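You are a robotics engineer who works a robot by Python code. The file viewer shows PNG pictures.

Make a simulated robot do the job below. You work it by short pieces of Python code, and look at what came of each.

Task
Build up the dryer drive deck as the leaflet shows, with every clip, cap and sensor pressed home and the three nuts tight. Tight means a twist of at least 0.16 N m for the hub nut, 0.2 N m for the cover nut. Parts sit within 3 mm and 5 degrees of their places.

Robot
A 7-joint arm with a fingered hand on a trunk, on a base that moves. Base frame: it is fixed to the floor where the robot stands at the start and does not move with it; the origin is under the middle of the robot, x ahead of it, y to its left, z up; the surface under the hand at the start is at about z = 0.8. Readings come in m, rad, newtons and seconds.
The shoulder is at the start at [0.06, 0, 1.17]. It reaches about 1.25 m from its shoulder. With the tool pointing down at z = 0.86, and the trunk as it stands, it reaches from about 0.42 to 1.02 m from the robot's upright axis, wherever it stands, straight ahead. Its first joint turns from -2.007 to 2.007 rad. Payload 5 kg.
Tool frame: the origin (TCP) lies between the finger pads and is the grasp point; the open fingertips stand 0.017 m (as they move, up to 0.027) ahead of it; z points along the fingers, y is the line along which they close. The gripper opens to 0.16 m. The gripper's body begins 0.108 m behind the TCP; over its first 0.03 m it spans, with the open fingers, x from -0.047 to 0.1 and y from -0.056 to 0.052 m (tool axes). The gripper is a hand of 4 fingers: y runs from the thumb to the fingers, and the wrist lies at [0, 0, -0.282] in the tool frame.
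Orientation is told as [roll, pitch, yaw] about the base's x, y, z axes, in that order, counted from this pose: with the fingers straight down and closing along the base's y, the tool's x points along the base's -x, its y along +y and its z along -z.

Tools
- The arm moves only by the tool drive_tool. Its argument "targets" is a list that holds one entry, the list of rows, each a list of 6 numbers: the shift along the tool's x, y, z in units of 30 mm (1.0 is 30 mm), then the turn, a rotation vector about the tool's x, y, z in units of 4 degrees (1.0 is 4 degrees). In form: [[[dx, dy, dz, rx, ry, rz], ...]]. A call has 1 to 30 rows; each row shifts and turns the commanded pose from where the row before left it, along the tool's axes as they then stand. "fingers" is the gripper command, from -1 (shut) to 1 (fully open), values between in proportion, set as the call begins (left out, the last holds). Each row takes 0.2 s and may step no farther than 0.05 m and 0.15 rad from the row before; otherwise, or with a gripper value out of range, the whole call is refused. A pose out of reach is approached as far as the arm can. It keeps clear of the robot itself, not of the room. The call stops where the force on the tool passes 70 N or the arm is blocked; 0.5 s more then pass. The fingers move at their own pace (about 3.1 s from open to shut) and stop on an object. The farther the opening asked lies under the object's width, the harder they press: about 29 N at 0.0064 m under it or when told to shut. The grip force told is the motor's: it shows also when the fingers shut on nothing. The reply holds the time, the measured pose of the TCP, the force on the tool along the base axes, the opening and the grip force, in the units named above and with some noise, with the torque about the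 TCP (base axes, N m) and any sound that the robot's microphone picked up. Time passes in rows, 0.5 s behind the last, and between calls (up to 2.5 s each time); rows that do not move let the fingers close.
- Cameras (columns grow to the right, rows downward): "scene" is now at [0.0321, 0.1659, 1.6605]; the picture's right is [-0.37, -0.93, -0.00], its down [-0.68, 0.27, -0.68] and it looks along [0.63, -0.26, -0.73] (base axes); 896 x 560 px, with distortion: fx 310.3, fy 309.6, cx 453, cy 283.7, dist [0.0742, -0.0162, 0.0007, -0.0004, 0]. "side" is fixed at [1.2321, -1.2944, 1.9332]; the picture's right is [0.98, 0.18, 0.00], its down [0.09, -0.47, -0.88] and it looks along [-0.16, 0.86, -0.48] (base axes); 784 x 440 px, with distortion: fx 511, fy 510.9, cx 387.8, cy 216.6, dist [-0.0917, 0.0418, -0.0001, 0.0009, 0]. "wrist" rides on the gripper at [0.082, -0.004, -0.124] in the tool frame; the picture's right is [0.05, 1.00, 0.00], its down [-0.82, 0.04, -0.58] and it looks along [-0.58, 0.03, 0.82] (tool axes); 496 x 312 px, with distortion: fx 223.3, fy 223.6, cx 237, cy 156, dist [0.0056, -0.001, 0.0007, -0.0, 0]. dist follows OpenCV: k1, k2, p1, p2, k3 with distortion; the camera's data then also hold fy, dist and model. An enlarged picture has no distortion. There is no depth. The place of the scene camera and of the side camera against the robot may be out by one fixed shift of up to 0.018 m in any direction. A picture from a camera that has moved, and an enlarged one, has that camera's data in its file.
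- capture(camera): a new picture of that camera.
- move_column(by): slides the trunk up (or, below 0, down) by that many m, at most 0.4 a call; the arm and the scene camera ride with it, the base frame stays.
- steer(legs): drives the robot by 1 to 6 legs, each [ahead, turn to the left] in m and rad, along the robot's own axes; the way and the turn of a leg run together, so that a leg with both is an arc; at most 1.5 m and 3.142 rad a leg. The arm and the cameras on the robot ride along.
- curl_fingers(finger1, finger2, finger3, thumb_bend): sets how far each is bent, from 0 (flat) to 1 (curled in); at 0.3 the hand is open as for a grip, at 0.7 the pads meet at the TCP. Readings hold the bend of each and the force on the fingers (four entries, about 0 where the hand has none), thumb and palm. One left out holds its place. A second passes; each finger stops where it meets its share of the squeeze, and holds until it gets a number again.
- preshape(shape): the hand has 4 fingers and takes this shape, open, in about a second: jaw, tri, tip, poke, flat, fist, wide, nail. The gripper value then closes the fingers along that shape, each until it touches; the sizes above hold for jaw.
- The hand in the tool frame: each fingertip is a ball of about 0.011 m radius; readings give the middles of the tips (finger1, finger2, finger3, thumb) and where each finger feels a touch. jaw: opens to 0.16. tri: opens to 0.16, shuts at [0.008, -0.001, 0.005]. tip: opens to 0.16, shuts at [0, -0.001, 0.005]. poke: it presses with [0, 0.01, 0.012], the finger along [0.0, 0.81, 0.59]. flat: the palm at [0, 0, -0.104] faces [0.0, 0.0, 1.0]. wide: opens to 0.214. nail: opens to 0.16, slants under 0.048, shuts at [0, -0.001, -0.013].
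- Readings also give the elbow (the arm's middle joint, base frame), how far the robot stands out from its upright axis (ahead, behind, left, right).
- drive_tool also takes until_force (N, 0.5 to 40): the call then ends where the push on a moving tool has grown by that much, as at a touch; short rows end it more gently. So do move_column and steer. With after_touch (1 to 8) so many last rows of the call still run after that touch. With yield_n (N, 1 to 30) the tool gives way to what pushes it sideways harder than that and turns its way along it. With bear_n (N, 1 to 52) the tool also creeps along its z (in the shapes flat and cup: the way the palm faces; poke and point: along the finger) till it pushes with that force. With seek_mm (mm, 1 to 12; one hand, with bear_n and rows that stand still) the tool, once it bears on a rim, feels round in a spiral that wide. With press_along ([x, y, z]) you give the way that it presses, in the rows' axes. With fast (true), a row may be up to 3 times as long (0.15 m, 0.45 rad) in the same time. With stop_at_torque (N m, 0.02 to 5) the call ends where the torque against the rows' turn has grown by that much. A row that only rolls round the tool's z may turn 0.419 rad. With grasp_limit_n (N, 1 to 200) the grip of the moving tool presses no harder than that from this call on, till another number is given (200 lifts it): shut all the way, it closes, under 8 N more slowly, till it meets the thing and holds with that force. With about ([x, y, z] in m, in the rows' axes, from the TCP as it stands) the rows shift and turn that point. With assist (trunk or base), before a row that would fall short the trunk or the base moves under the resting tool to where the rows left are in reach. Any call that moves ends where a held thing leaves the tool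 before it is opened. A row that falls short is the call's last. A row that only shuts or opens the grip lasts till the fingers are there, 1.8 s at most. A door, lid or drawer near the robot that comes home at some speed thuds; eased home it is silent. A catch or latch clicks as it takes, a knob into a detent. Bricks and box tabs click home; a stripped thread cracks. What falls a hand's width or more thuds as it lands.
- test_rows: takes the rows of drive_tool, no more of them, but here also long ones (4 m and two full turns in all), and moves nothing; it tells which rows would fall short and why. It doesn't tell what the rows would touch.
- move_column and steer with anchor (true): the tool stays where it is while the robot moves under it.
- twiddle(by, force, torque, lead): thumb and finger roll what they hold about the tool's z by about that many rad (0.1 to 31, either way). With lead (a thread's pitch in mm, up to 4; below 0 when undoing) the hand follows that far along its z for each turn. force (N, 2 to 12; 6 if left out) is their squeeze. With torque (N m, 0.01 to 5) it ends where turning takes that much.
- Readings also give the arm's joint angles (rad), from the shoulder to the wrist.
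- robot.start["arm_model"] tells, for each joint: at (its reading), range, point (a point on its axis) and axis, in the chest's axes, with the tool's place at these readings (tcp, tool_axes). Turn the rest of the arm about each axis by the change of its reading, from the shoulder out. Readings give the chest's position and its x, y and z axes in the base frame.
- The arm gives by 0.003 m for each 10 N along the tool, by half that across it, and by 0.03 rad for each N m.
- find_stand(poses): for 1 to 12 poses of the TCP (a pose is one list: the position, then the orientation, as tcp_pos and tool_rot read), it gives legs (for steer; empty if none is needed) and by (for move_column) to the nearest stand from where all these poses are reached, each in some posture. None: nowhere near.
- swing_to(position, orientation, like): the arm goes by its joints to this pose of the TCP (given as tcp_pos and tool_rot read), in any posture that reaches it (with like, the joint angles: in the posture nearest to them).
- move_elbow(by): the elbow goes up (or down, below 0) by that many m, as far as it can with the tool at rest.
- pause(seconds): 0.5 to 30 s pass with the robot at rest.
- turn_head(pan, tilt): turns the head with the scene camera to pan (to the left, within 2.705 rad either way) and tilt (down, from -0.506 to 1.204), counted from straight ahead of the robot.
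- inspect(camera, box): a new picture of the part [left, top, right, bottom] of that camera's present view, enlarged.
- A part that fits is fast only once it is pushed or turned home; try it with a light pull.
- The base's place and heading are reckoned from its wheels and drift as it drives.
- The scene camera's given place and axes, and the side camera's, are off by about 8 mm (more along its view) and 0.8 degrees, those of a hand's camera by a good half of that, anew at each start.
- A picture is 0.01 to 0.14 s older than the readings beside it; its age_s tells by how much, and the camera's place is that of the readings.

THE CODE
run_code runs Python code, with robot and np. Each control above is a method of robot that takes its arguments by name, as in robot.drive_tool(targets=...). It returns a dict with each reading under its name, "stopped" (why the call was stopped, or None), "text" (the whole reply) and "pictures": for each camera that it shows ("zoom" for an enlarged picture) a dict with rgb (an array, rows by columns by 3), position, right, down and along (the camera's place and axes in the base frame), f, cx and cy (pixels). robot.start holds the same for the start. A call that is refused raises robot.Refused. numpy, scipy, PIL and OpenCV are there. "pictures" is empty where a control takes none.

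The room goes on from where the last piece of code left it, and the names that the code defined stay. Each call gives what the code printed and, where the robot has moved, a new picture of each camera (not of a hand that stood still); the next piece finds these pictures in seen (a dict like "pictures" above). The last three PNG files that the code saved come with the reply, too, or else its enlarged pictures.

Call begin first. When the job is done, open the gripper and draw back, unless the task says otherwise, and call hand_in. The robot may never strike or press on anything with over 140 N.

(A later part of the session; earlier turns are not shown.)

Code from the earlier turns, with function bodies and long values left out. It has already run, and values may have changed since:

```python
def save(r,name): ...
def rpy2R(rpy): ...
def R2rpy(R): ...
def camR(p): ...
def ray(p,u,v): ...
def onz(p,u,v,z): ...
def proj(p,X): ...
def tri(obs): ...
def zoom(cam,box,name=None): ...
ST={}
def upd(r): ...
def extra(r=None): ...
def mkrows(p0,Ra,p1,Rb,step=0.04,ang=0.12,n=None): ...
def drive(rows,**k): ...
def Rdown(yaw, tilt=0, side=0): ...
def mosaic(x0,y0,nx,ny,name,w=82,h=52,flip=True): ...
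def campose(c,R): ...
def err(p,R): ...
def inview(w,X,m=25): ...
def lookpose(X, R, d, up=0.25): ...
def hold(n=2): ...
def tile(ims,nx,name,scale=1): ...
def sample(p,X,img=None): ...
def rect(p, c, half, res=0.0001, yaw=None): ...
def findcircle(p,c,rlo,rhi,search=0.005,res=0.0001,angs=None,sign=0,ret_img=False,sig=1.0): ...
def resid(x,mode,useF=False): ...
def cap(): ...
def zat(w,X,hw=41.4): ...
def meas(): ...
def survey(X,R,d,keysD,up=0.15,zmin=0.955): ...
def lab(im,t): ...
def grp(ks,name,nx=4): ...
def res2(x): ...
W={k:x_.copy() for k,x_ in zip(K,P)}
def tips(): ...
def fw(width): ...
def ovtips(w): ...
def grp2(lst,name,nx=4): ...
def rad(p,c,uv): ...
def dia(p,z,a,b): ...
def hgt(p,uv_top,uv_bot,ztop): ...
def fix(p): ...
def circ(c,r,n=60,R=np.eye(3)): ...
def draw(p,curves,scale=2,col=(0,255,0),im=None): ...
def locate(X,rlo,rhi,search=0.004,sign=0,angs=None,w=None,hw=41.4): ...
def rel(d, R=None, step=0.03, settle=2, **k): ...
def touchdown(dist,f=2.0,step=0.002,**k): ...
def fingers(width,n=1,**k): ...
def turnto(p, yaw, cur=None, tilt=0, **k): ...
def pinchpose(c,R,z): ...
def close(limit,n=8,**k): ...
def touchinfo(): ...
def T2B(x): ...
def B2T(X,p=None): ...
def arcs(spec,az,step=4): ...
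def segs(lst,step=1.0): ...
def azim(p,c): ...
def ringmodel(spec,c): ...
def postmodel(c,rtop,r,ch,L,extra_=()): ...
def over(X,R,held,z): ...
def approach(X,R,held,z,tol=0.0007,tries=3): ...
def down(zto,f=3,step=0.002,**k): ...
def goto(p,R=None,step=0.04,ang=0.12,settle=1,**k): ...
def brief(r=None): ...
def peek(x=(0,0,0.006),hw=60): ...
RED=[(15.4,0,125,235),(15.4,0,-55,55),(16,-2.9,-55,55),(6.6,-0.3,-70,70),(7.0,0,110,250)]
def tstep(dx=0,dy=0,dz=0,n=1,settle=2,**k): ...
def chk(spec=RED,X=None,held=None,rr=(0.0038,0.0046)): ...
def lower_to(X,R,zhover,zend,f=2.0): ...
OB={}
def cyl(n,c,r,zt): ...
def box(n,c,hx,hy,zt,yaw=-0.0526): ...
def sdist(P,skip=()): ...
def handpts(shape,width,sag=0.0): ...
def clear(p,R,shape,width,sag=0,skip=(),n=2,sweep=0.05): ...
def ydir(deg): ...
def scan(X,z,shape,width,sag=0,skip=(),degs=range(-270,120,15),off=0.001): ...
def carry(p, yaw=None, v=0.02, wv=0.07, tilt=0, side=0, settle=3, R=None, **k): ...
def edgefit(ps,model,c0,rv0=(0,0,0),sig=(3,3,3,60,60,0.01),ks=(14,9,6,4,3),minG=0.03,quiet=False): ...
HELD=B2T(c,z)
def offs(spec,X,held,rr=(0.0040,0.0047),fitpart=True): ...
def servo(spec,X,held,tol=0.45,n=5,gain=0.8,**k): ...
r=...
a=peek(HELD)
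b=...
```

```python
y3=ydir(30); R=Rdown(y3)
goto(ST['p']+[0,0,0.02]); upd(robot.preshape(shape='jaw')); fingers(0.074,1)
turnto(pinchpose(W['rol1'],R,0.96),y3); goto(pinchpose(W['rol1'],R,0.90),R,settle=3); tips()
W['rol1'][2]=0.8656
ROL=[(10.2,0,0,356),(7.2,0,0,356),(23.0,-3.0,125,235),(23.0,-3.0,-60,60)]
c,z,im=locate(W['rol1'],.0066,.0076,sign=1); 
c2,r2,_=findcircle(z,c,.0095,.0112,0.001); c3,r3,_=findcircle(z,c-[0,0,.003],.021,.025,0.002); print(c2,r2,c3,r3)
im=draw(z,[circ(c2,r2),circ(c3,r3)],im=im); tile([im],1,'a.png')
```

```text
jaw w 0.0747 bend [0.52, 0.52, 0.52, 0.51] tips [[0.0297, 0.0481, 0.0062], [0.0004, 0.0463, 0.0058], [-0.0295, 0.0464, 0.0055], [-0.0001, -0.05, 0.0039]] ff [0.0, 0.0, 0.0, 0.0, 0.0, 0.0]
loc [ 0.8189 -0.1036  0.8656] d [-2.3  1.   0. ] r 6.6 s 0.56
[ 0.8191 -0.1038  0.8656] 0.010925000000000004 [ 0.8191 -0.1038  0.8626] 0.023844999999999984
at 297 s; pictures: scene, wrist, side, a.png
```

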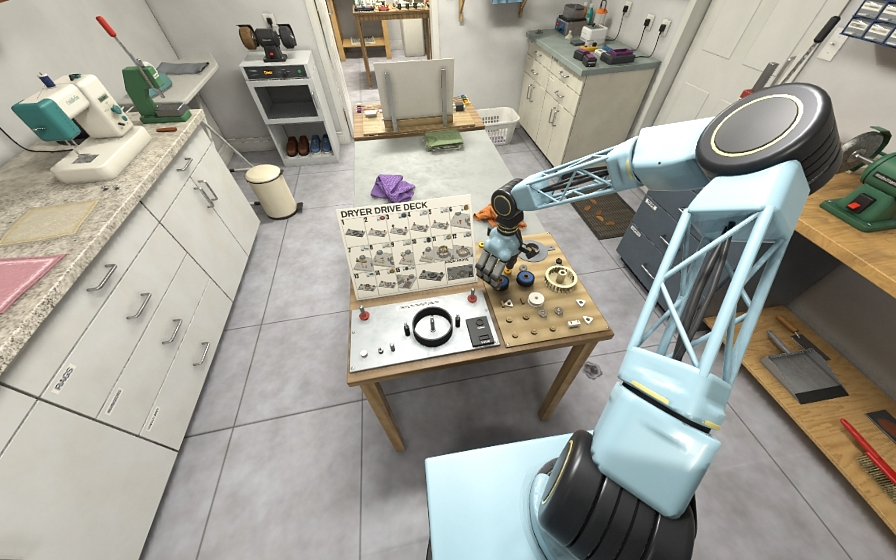

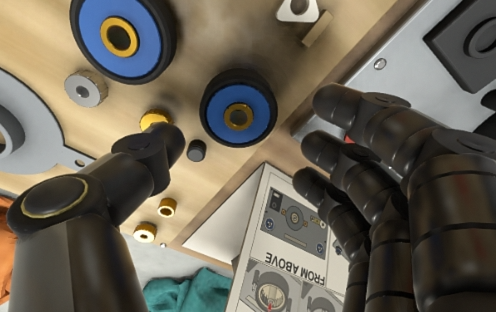

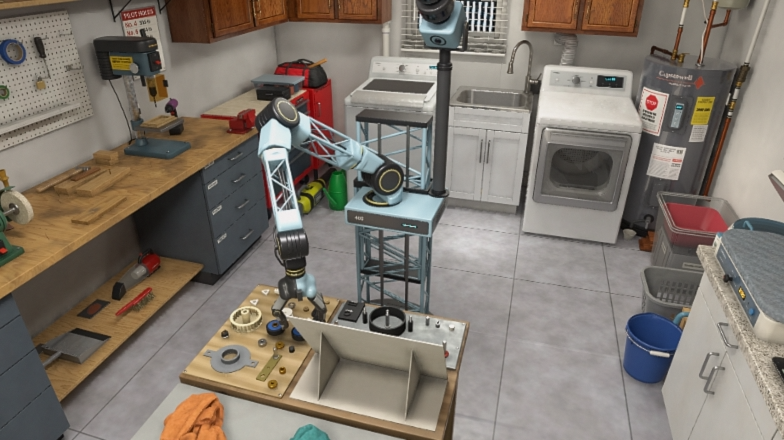

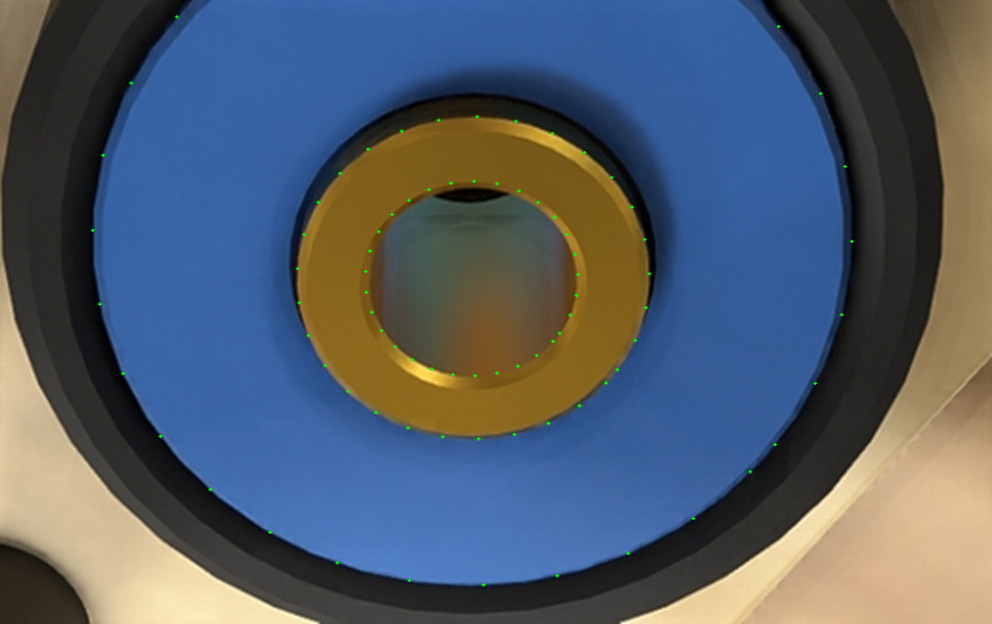

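```python
W['rol1']=np.array([0.8193,-0.1039,0.8656])
goto(pinchpose(W['rol1'],R,0.8565),R,step=0.008,settle=3,until_force=4); brief()
ROL=[(11,-0.6,0,356),(6.5,-0.6,-70,70),(24,-3.4,-80,80),(24,-3.4,130,230)]
def fitheld(spec,held,sig=(3,3,1.5,80,80,.01),hw=70):
    z=peek(held,hw); c0=z['tcp']+z['Rt']@held
    c,Rp,ims=edgefit(z,ringmodel(spec,c0),c0,sig=sig); h=B2T(c,z); n=z['Rt'].T@Rp[:,2]; print('held',np.round(h*1e3,2),'normal',n); return h,n,ims[0]
h0,n0,a=fitheld(ROL,B2T(W['rol1']))
r=close(20,10); brief(); tips(); touchinfo()
carry(ST['p']+[0,0,0.02],v=0.004); brief(); tips()
HELD,n1,b=fitheld(ROL,h0); tile([a,b],2,'a.png')
```

```text
t 299.3 p [ 0.82   -0.1019  0.8555] rot [ 0.     0.004 -1.051] F [-1.2 -0.3 -0.1] T [-0.03  0.01  0.  ] w 0.0747 g 0.2 stop 
fit c [ 0.8207 -0.1031  0.8647] d [ 1.01  0.68 -1.24] rot deg [0.11 0.27 0.  ] inl 0.96
held [-1.27 -0.39 -8.86] normal [ 0.0001  0.003  -1.    ]
t 302.3 p [ 0.8202 -0.1019  0.8553] rot [ 0.     0.004 -1.051] F [ 0.2 -0.1  0.4] T [-0.02  0.    0.  ] w 0.0448 g 20.0 stop 
jaw w 0.0448 bend [0.65, 0.57, 0.64, 0.56] tips [[0.0293, 0.0204, 0.006], [0.0002, 0.037, 0.0059], [-0.0309, 0.0236, 0.0062], [0.0001, -0.0414, 0.0041]] ff [6.0, 5.8, 6.6, 0.0, 18.3, 0.0]
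['touch: [[0.0239, 0.0146, 0.0058], [-0.0022, 0.0286, 0.0062], [-0.0243, 0.0171, 0.0057], [-0.0003, -0.0316, 0.0045]]']
t 304.6 p [ 0.8185 -0.1027  0.8785] rot [ 0.     0.004 -1.051] F [ 0.1  0.2 -1.5] T [ 0.    0.01 -0.01] w 0.0448 g 20.1 stop 
jaw w 0.0448 bend [0.65, 0.57, 0.64, 0.56] tips [[0.0293, 0.0204, 0.006], [0.0002, 0.037, 0.0059], [-0.0297, 0.0223, 0.0063], [0.0001, -0.0414, 0.0041]] ff [5.9, 5.7, 6.7, 0.0, 18.1, 0.1]
fit c [ 0.8186 -0.1043  0.8872] d [-0.33 -0.36  0.18] rot deg [0.02 0.8  0.  ] inl 0.93
held [-1.41 -0.86 -9.05] normal [-0.0034  0.0122 -0.9999]
at 305 s; pictures: scene, wrist, side, a.png
```

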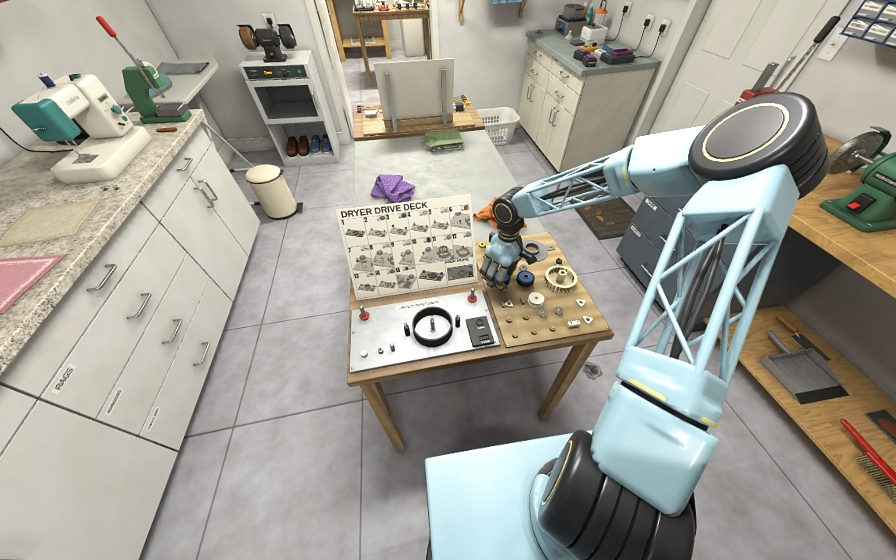

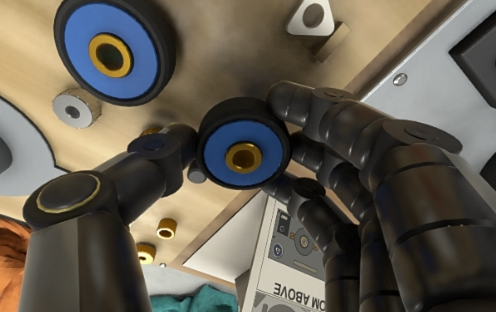

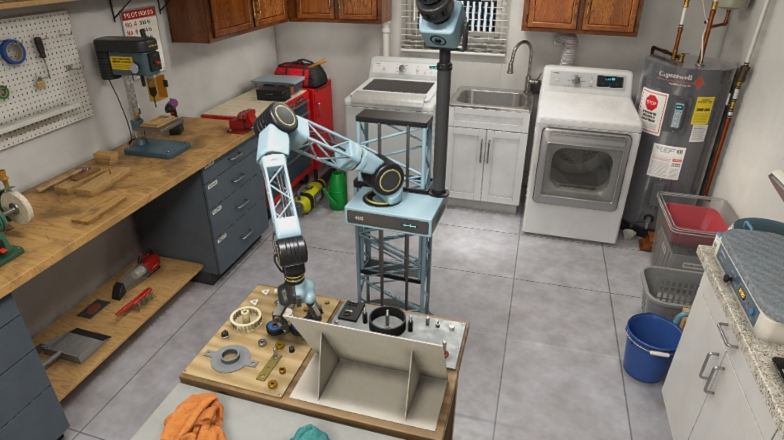

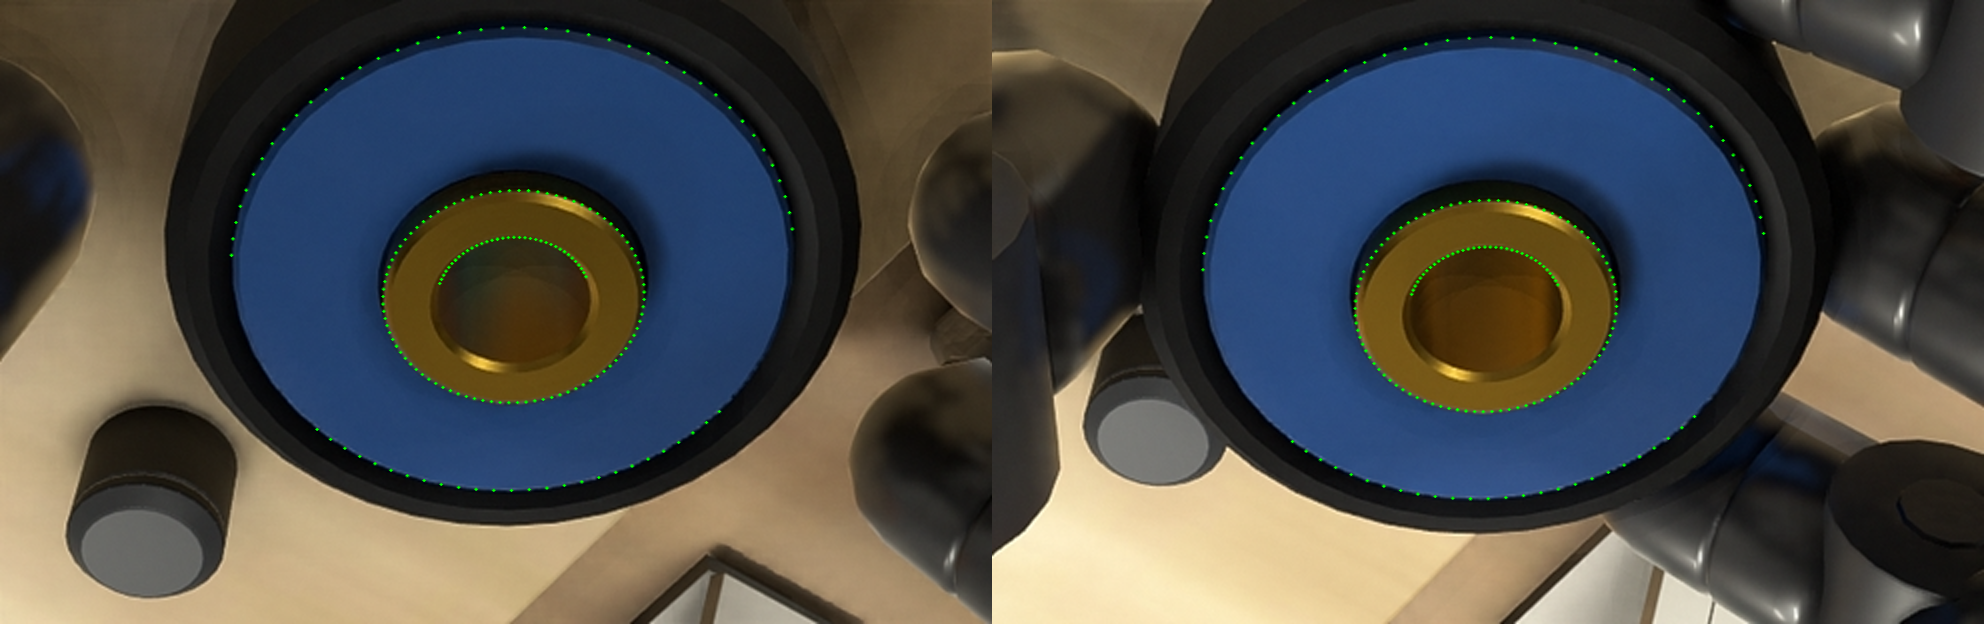

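```python
del OB['rol1']
carry(np.r_[ST['p'][:2],0.945]); carry(over(W['axR'],R,HELD,0.945),y3)
X=W['axR']+[0,0.0003,0]
approach(X,R,HELD,0.917)
r=down(0.900,3,step=0.0015); print('err',np.round((ST['p']-over(W['axR'],R,HELD,0))[:2]*1e3,1)); tips()
h,n1,b=fitheld(ROL,HELD); tile([b],1,'a.png')
```

```text
approach err mm [ 0.9 -0.  -0.8]
t 315.2 p [ 0.9295 -0.0649  0.9043] rot [-0.003  0.001 -1.051] F [-1.6 -3.3 -1.5] T [-0.06  0.02  0.01] w 0.0447 g 19.7 stop stopped in row 9: the force on the tool changed by as much as was asked; the commanded pos
err [-0.1  1. ]
jaw w 0.0447 bend [0.66, 0.57, 0.64, 0.56] tips [[0.0293, 0.0204, 0.006], [0.0007, 0.0361, 0.0063], [-0.0297, 0.0223, 0.0063], [0.0001, -0.0414, 0.0041]] ff [5.3, 5.5, 8.0, 0.0, 19.3, 0.1]
fit c [ 0.9296 -0.0665  0.9137] d [-0.22 -0.2  -0.14] rot deg [-0.43  0.55  0.  ] inl 0.92
held [-1.47 -1.15 -8.91] normal [ 0.003   0.0093 -1.    ]
at 315 s; pictures: scene, wrist, side, a.png
```

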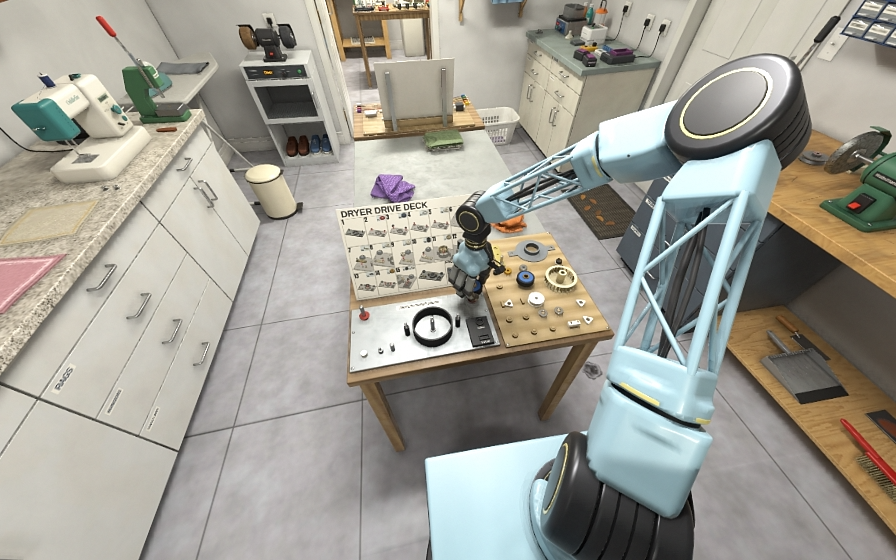

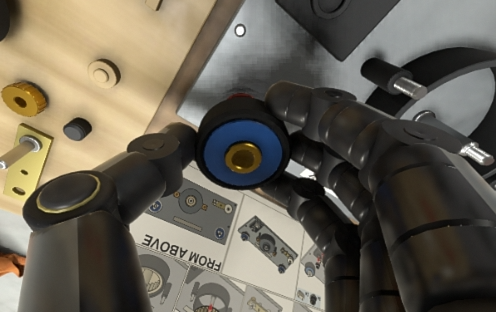

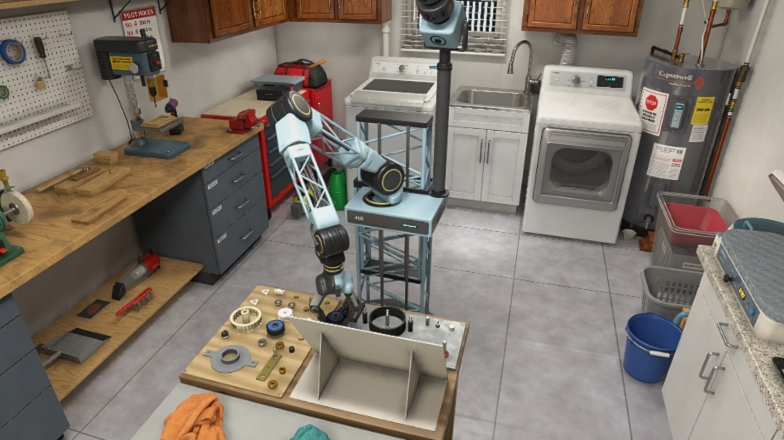

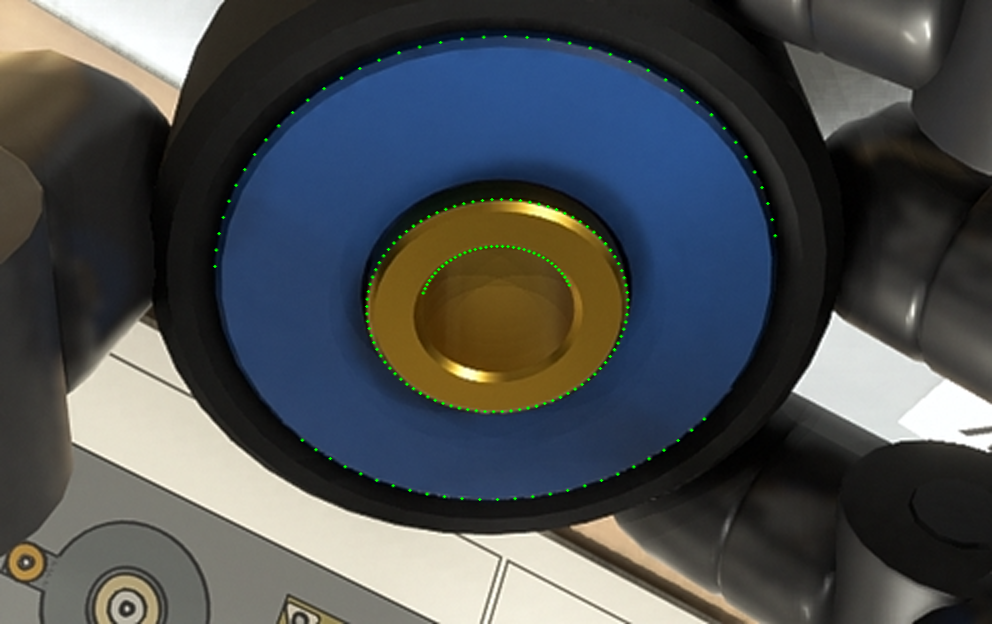

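```python
def force(n=3):
    r=hold(n); return np.array(r['ft_force'])
def slide(zto,fz=4,step=0.002,maxit=8,F0=(0,0,0),flat=4,verbose=True):
    for i in range(maxit):
        Fm=force()-F0
        if verbose: print('   z',ST['p'][2],'F',np.round(Fm,1))
        if np.hypot(Fm[0],Fm[1])>1.2:
            d=np.clip(Fm[:2]*0.00016,-0.001,0.001); rel([d[0],d[1],0],settle=2)
        z0=ST['p'][2]
        if z0<zto+0.0008: return False
        r=goto([ST['p'][0],ST['p'][1],zto],None,step=step,settle=0,until_force=max(fz,flat))
        if not r['stopped']: brief(); return False
        Fm=force()-F0
        if np.hypot(Fm[0],Fm[1])<max(1.5,0.6*Fm[2]) and (Fm[2]>1.5 or z0-ST['p'][2]<0.001): brief(); return True
    brief(); return True
slide(0.858,F0=(0,0,-1.2)); tips()
h,n1,b=fitheld(ROL,HELD); tile([b],1,'a.png')
```

```text
z 0.9043 F [-0.1 -2.9  0.3]
t 322.2 p [ 0.9305 -0.0653  0.8663] rot [-0.001  0.001 -1.051] F [-0.4  0.3  0.5] T [ 0.01 -0.05 -0.02] w 0.0446 g 20.0 stop 
jaw w 0.0446 bend [0.66, 0.57, 0.65, 0.56] tips [[0.0305, 0.0196, 0.0058], [0.0007, 0.0361, 0.0063], [-0.0297, 0.0223, 0.0063], [0.0001, -0.0414, 0.0041]] ff [6.6, 6.1, 9.2, 0.0, 18.5, 0.1]
fit c [ 0.9301 -0.067   0.8751] d [-0.32  0.   -0.04] rot deg [-0.62  0.47 -0.  ] inl 0.85
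held [-1.25 -1.14 -9.  ] normal [ 0.0066  0.0112 -0.9999]
at 322 s; pictures: scene, wrist, side, a.png
```

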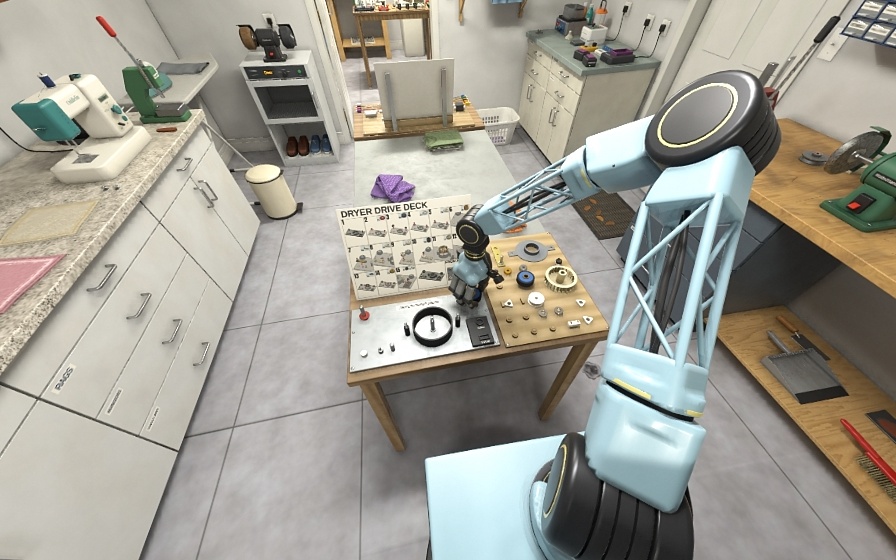

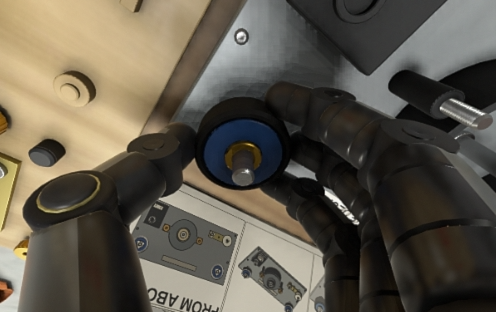

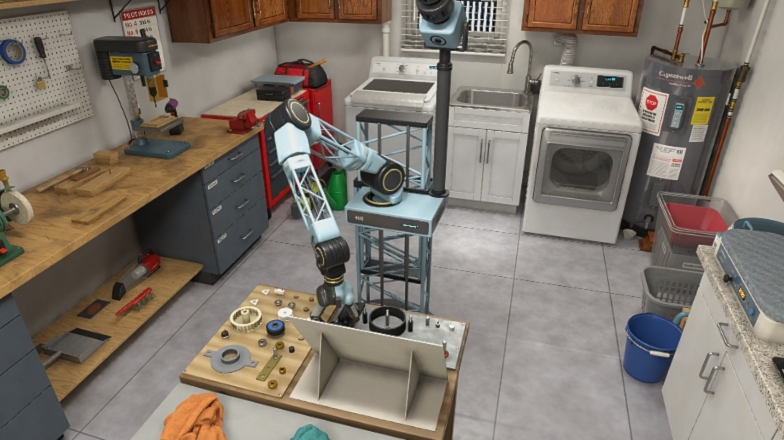

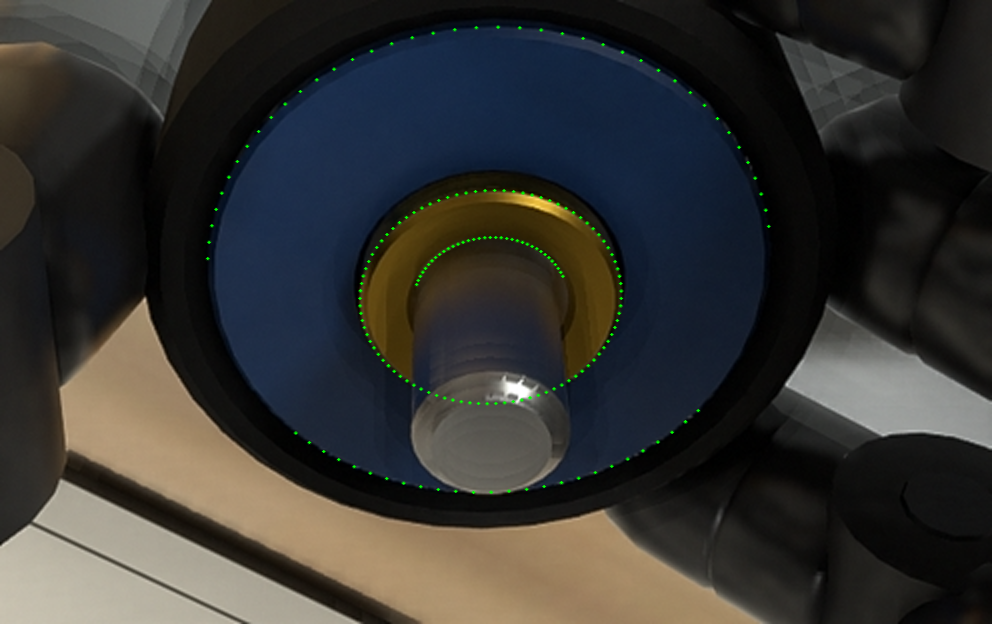

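```python
fingers(0.074,5); brief(); rel([0,0,0.085],step=0.015,until_force=4); brief(); assert not ST['r']['stopped']
cyl('rolR',W['axR'],.029,.872); cyl('rolRh',W['axR'],.011,.875)
scan(W['rol2'],0.856,'jaw',0.074,skip=('rol2',),degs=[10,20,30,40])
goto(pinchpose(W['rol2'],R,0.95),R); goto(pinchpose(W['rol2'],R,0.90),R,settle=3)
w=cap(); z=zat(w,W['rol2'],50); c,Rp,ims=edgefit(z,ringmodel(ROL,W['rol2']),W['rol2'],sig=(3,3,.01,5,5,.01)); tile(ims,1,'a.png')
```

```text
t 324.4 p [ 0.9305 -0.0653  0.8661] rot [-0.001  0.001 -1.051] F [-0.7 -0.3  0.5] T [ 0.01  0.04 -0.02] w 0.0746 g 0.1 stop 
t 328.4 p [ 0.93   -0.0648  0.9505] rot [-0.001  0.001 -1.051] F [-0.1 -0.6  1. ] T [0.   0.01 0.02] w 0.0742 g 0.1 stop 
10 [(4.6, 'wheel', 3), (16.2, 'blkB', 2)]
20 [(10.7, 'blkB', 2), (11.7, 'wheel', 3)]
30 [(8.2, 'blkB', 2), (10.1, 'pul', 2)]
40 [(1.3, 'pul', 2), (10.9, 'nutH', 3)]
fit c [ 0.7297 -0.0987  0.8656] d [-0.76  0.55 -0.  ] rot deg [ 0.11  0.12 -0.  ] inl 0.92
at 331 s; pictures: scene, wrist, side, a.png
```

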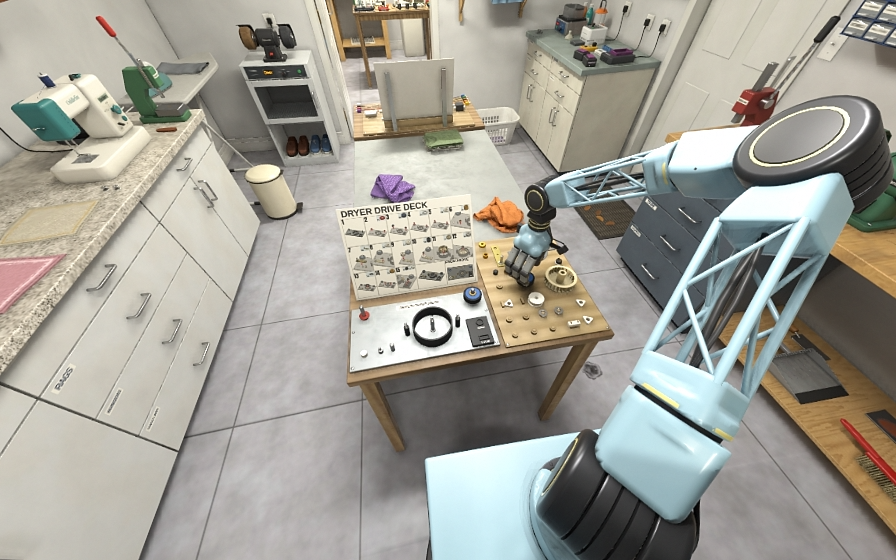

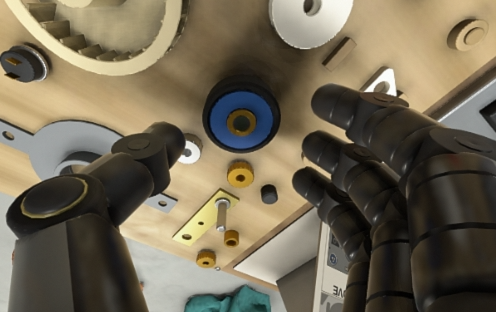

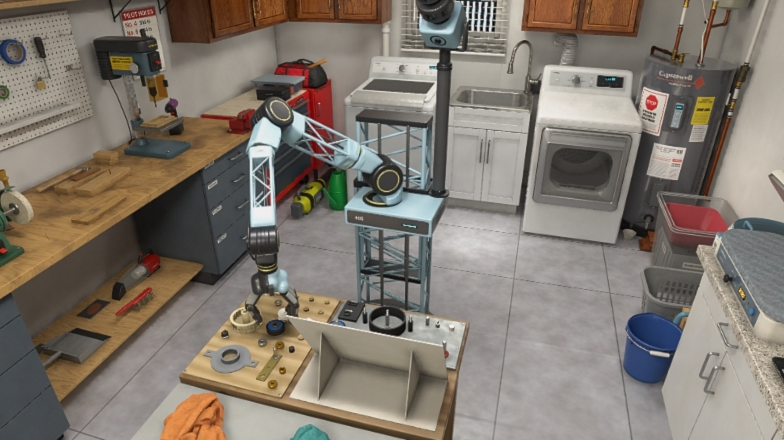

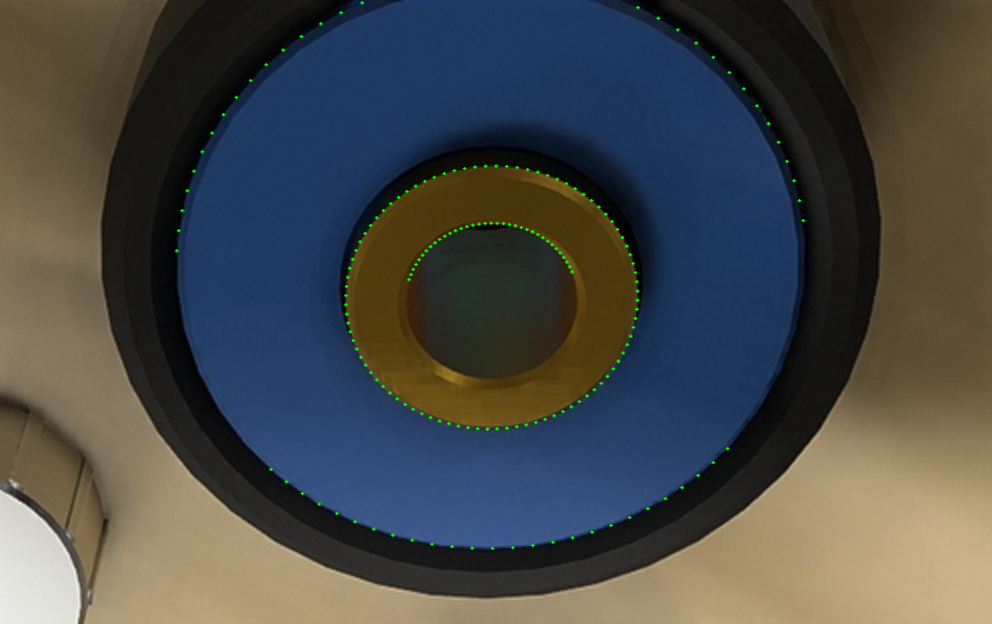

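```python
W['rol2']=np.array([0.7301,-0.0989,0.8656])
goto(pinchpose(W['rol2'],R,0.857),R,step=0.008,settle=3,until_force=4); brief(); assert not ST['r']['stopped']
r=close(20,10); tips(); carry(ST['p']+[0,0,0.02],v=0.004); brief()
HELD,n1,a=fitheld(ROL,np.array([0,-0.001,-0.009])); del OB['rol2']
carry(np.r_[ST['p'][:2],0.955]); carry(over(W['axL'],R,HELD,0.955),y3,v=0.03)
approach(W['axL'],R,HELD,0.917)
r=down(0.900,3,step=0.0015); print('err',np.round((ST['p']-over(W['axL'],R,HELD,0))[:2]*1e3,1)); print(force())
h,n1,b=fitheld(ROL,HELD); tile([a,b],2,'a.png')
```

```text
t 333.6 p [ 0.7328 -0.0996  0.8573] rot [ 0.006 -0.003 -1.045] F [ 0.3 -0.2 -0.8] T [ 0.01 -0.03  0.01] w 0.0741 g 0.1 stop 
jaw w 0.0436 bend [0.64, 0.57, 0.66, 0.56] tips [[0.0313, 0.0218, 0.0056], [0.0001, 0.0374, 0.0061], [-0.0292, 0.019, 0.0055], [0.0001, -0.0403, 0.0039]] ff [7.1, 6.1, 5.8, 0.1, 19.2, 0.0]
t 339.0 p [ 0.7322 -0.0998  0.8763] rot [ 0.006 -0.003 -1.045] F [-0.2 -0.2 -0.7] T [ 0.01 -0.01  0.01] w 0.0442 g 20.0 stop 
fit c [ 0.7309 -0.0992  0.8854] d [-0.6   1.27 -0.01] rot deg [-0.88  0.5  -0.  ] inl 0.93
held [ 1.4  -0.89 -9.  ] normal [ 0.0056  0.0208 -0.9998]
approach err mm [0.4 0.5 0.8]
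t 353.1 p [ 1.2801 -0.0879  0.9113] rot [ 0.002 -0.001 -1.048] F [-0.4  0.3 -1.9] T [ 0.   -0.01 -0.01] w 0.0429 g 20.4 stop stopped in row 8: the force on the tool changed by as much as was asked; the commanded pos
err [-0.3 -1.2]
[ 1.5 -0.1  0.6]
fit c [ 1.2781 -0.0868  0.9202] d [-0.42 -0.39 -0.19] rot deg [-0.39  0.84  0.  ] inl 0.95
held [ 1.27 -1.44 -8.81] normal [-0.0016  0.0172 -0.9999]
at 354 s; pictures: scene, wrist, side, a.png
```

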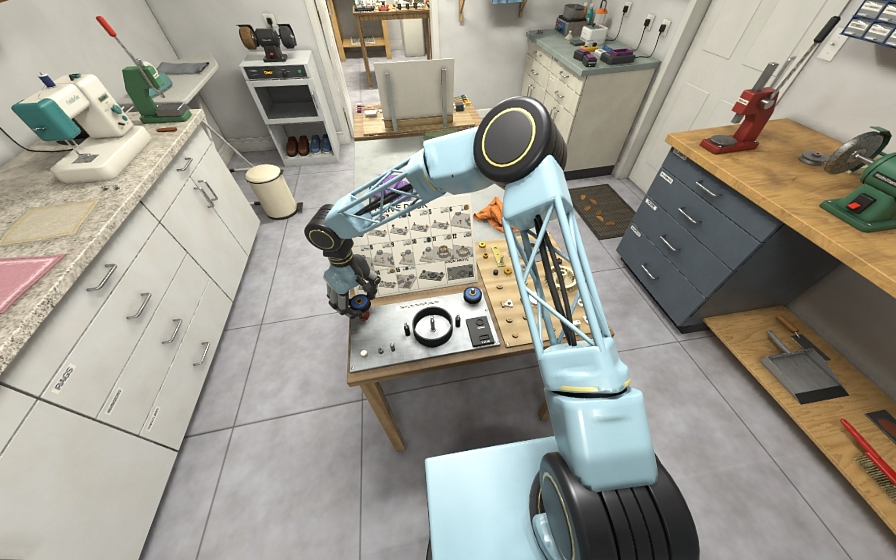

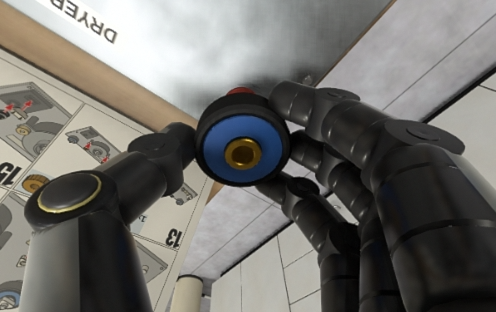

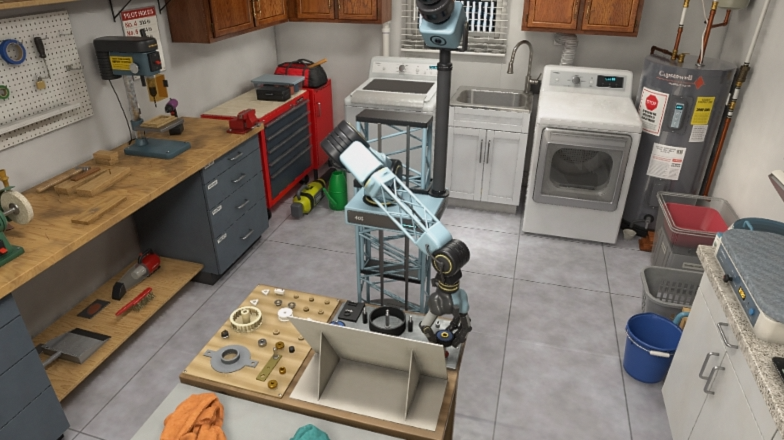

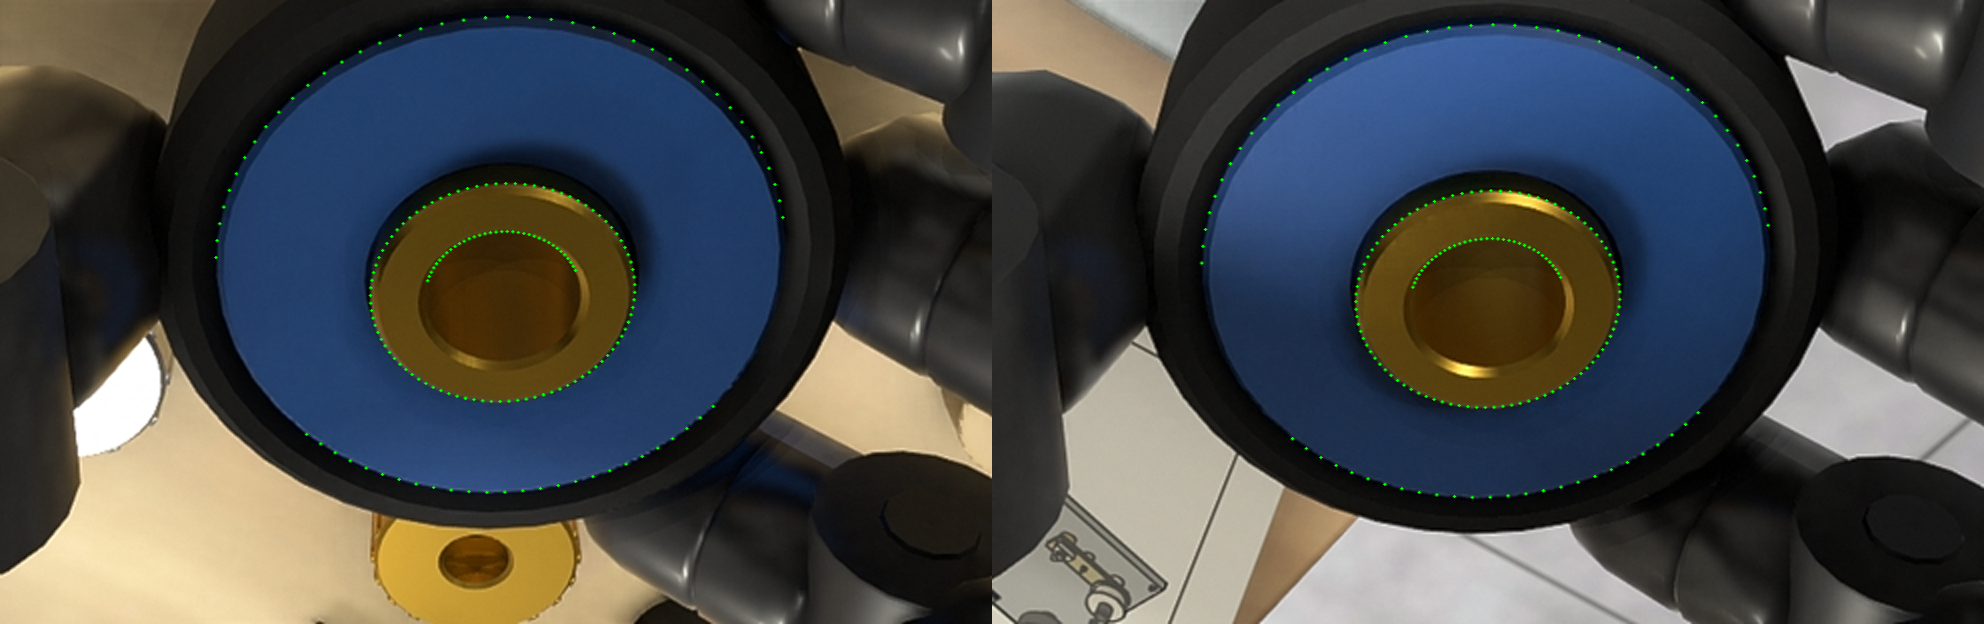

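```python
rel([0.0010,0.0010,0.0003],settle=3); brief()
hit=slide(0.858,F0=(0,0,-1.0)); h,n1,b=fitheld(ROL,HELD); tile([b],1,'a.png')
```

```text
t 354.6 p [ 1.2793 -0.085   0.9112] rot [ 0.    -0.003 -1.047] F [ 0.5  0.  -1.8] T [-0.01  0.01 -0.01] w 0.0429 g 19.8 stop 
   z 0.9112 F [ 0.2 -0.1 -0.4]
   z 0.8662 F [ 1.1 -0.2  1.2]
   z 0.8661 F [ 1.3 -2.8  0.8]
t 367.5 p [ 1.2808 -0.0863  0.866 ] rot [-0.001 -0.001 -1.048] F [-1.4  0.4  2.8] T [-0.01 -0.01 -0.03] w 0.0435 g 19.9 stop 
fit c [ 1.2784 -0.0857  0.8752] d [-1.   -0.55  0.35] rot deg [-0.05  0.45 -0.  ] inl 0.89
held [ 1.42 -2.03 -9.34] normal [-0.0043  0.0065 -1.    ]
at 368 s; pictures: scene, wrist, side, a.png
```

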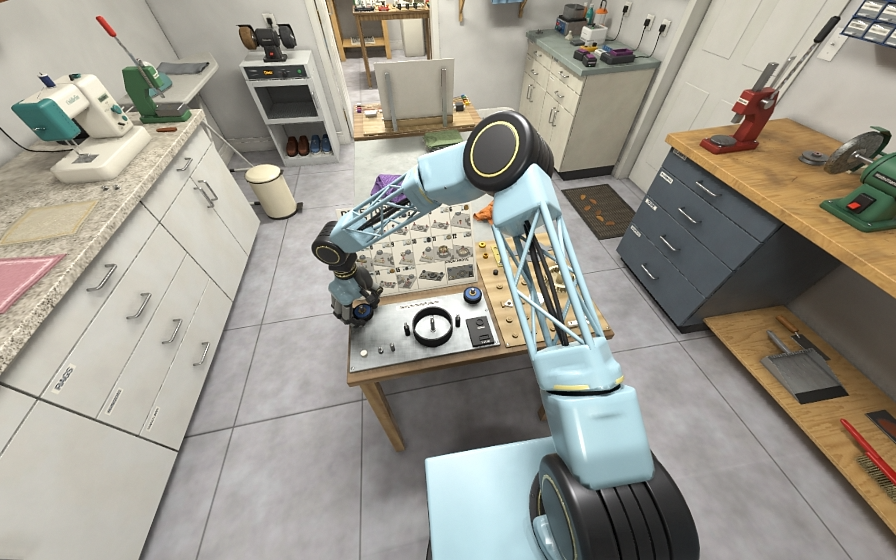

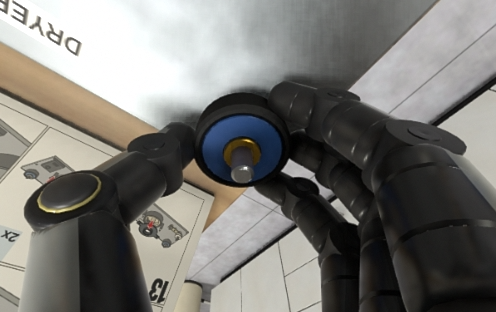

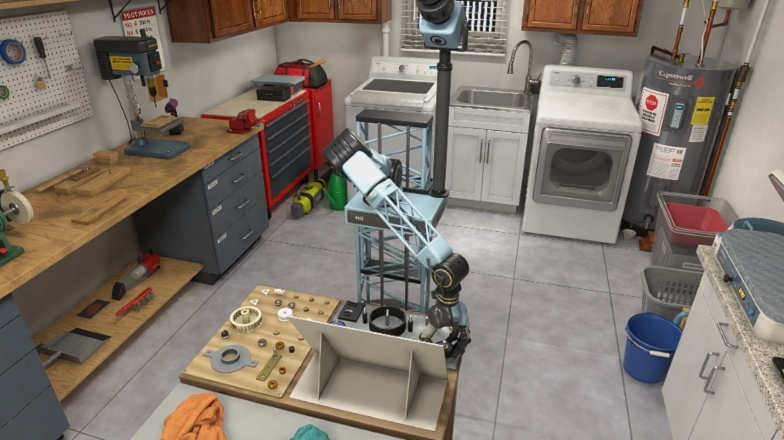

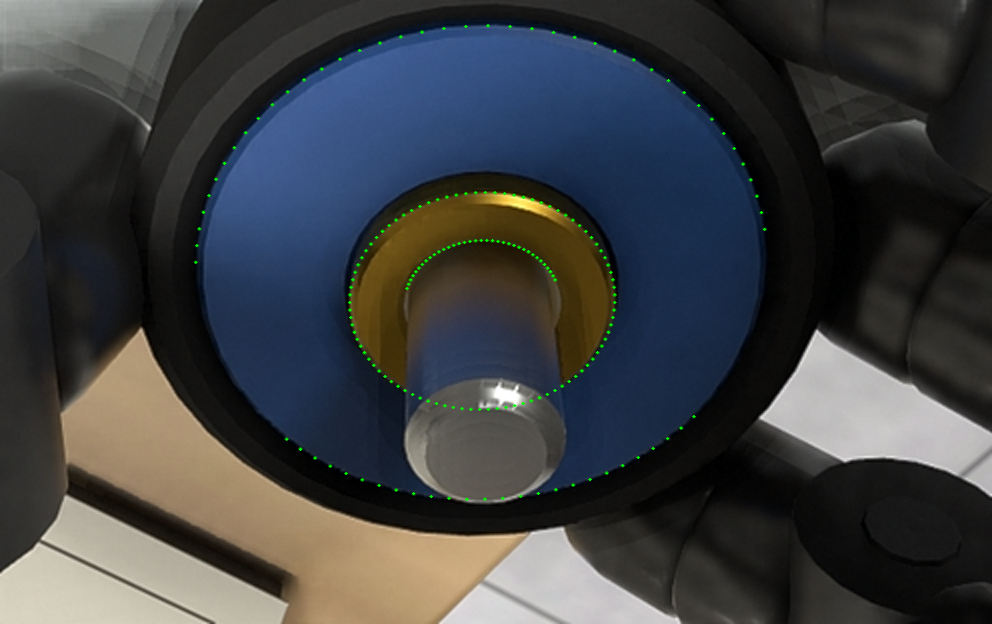

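```python
fingers(0.074,5); rel([0,0,0.085],step=0.015,until_force=4); brief(); assert not ST['r']['stopped']
cyl('rolL',W['axL'],.029,.872); cyl('rolLh',W['axL'],.011,.875)
cyl('pedR1',W['rol1'],.011,.841); cyl('pedR2',W['rol2'],.011,.841)
def scan2(X,z,shape,w_open,w_shut,skip=(),degs=range(-270,120,10),thr=0):
    out=[]
    for d in degs:
        R=Rdown(ydir(d)); p=np.array(X,float)+R[:,1]*0.001; p[2]=z
        a=clear(p,R,shape,w_open,0,skip,1)[0]; b=clear(p,R,shape,w_shut,0.9,skip,1)[0]; c=clear(p,R,shape,w_shut,0.45,skip,1)[0]
        m=min(a,b,c)
        if m[0]>thr: out.append((d,)+m)
    print(out)
for k,pk in (('st1','ped1'),('st2','ped2')): print(k); scan2(W[k],0.8465,'tip',0.038,0.026,skip=(k,pk),degs=range(-260,110,10))
for k in ('axR','axL'): print(k); scan2(W[k],0.889,'tip',0.04,0.026,skip=(k,'rol'+k[2],'rol'+k[2]+'h'),degs=range(-260,110,10),thr=4)
```

```text
t 373.7 p [ 1.282  -0.087   0.9477] rot [-0.001 -0.001 -1.048] F [-0.2 -0.3 -0.6] T [-0.06  0.02  0.  ] w 0.0738 g 0.0 stop 
st1
[(-220, 1.3, 'fuseP', 2), (-40, 0.2, 'clipA', 3), (30, 3.6, 'st2', 1)]
st2
[(-250, 0.3, 'fuseP', 0), (30, 5.2, 'st1', 0), (60, 9.9, 'pedc0', 2), (70, 8.7, 'fuseP', 0), (80, 2.5, 'fuseP', 0)]
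axR
[(-260, 24.9, 'statS', 2), (-250, 24.9, 'statS', 2), (-240, 27.0, 'redR', 1), (-230, 27.0, 'redR', 1), (-220, 27.0, 'redR', 1), (-210, 27.0, 'redR', 1), (-200, 27.0, 'redR', 1), (-190, 27.0, 'redR', 1), (-180, 27.0, 'redR', 1), (-170, 27.0, 'redR', 1), (-160, 27.0, 'redR', 1), (-150, 26.6, 'leaf', 3), (-140, 13.0, 'leaf', 3), (-40, 14.3, 'leaf', 2), (-30, 26.7, 'leaf', 2), (-20, 27.0, 'redR', 1), (-10, 15.3, 'ring', 3), (0, 6.8, 'ring', 3), (10, 4.2, 'ring', 3), (20, 5.5, 'ring', 3), (50, 4.5, 'ring', 2), (80, 10.1, 'studR', 2), (90, 25.6, 'studR', 2), (100, 24.9, 'statS', 2)]
axL
[(-260, 27.0, 'redL', 1), (-250, 27.0, 'redL', 1), (-240, 20.1, 'studL', 3), (-230, 12.9, 'studL', 3), (-220, 24.1, 'studL', 3), (-210, 16.1, 'studL', 2), (-200, 14.7, 'studL', 2), (-190, 27.0, 'redL', 1), (-180, 27.0, 'redL', 1), (-170, 27.0, 'redL', 1), (-160, 27.0, 'redL', 1), (-150, 19.1, 'leaf', 3), (-140, 7.7, 'leaf', 3), (-50, 14.6, 'leaf', 2), (-40, 27.0, 'redL', 1), (-30, 27.0, 'redL', 1), (-20, 27.0, 'redL', 1), (-10, 27.0, 'redL', 1), (0, 27.0, 'redL', 1), (10, 27.0, 'redL', 1), (20, 27.0, 'redL', 1), (30, 27.0, 'redL', 1), (40, 27.0, 'redL', 1), (50, 27.0, 'redL', 1), (60, 27.0, 'redL', 1), (70, 27.0, 'redL', 1), (80, 27.0, 'redL', 1), (90, 27.0, 'redL', 1), (100, 27.0, 'redL', 1)]
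at 374 s; pictures: scene, wrist, side
```

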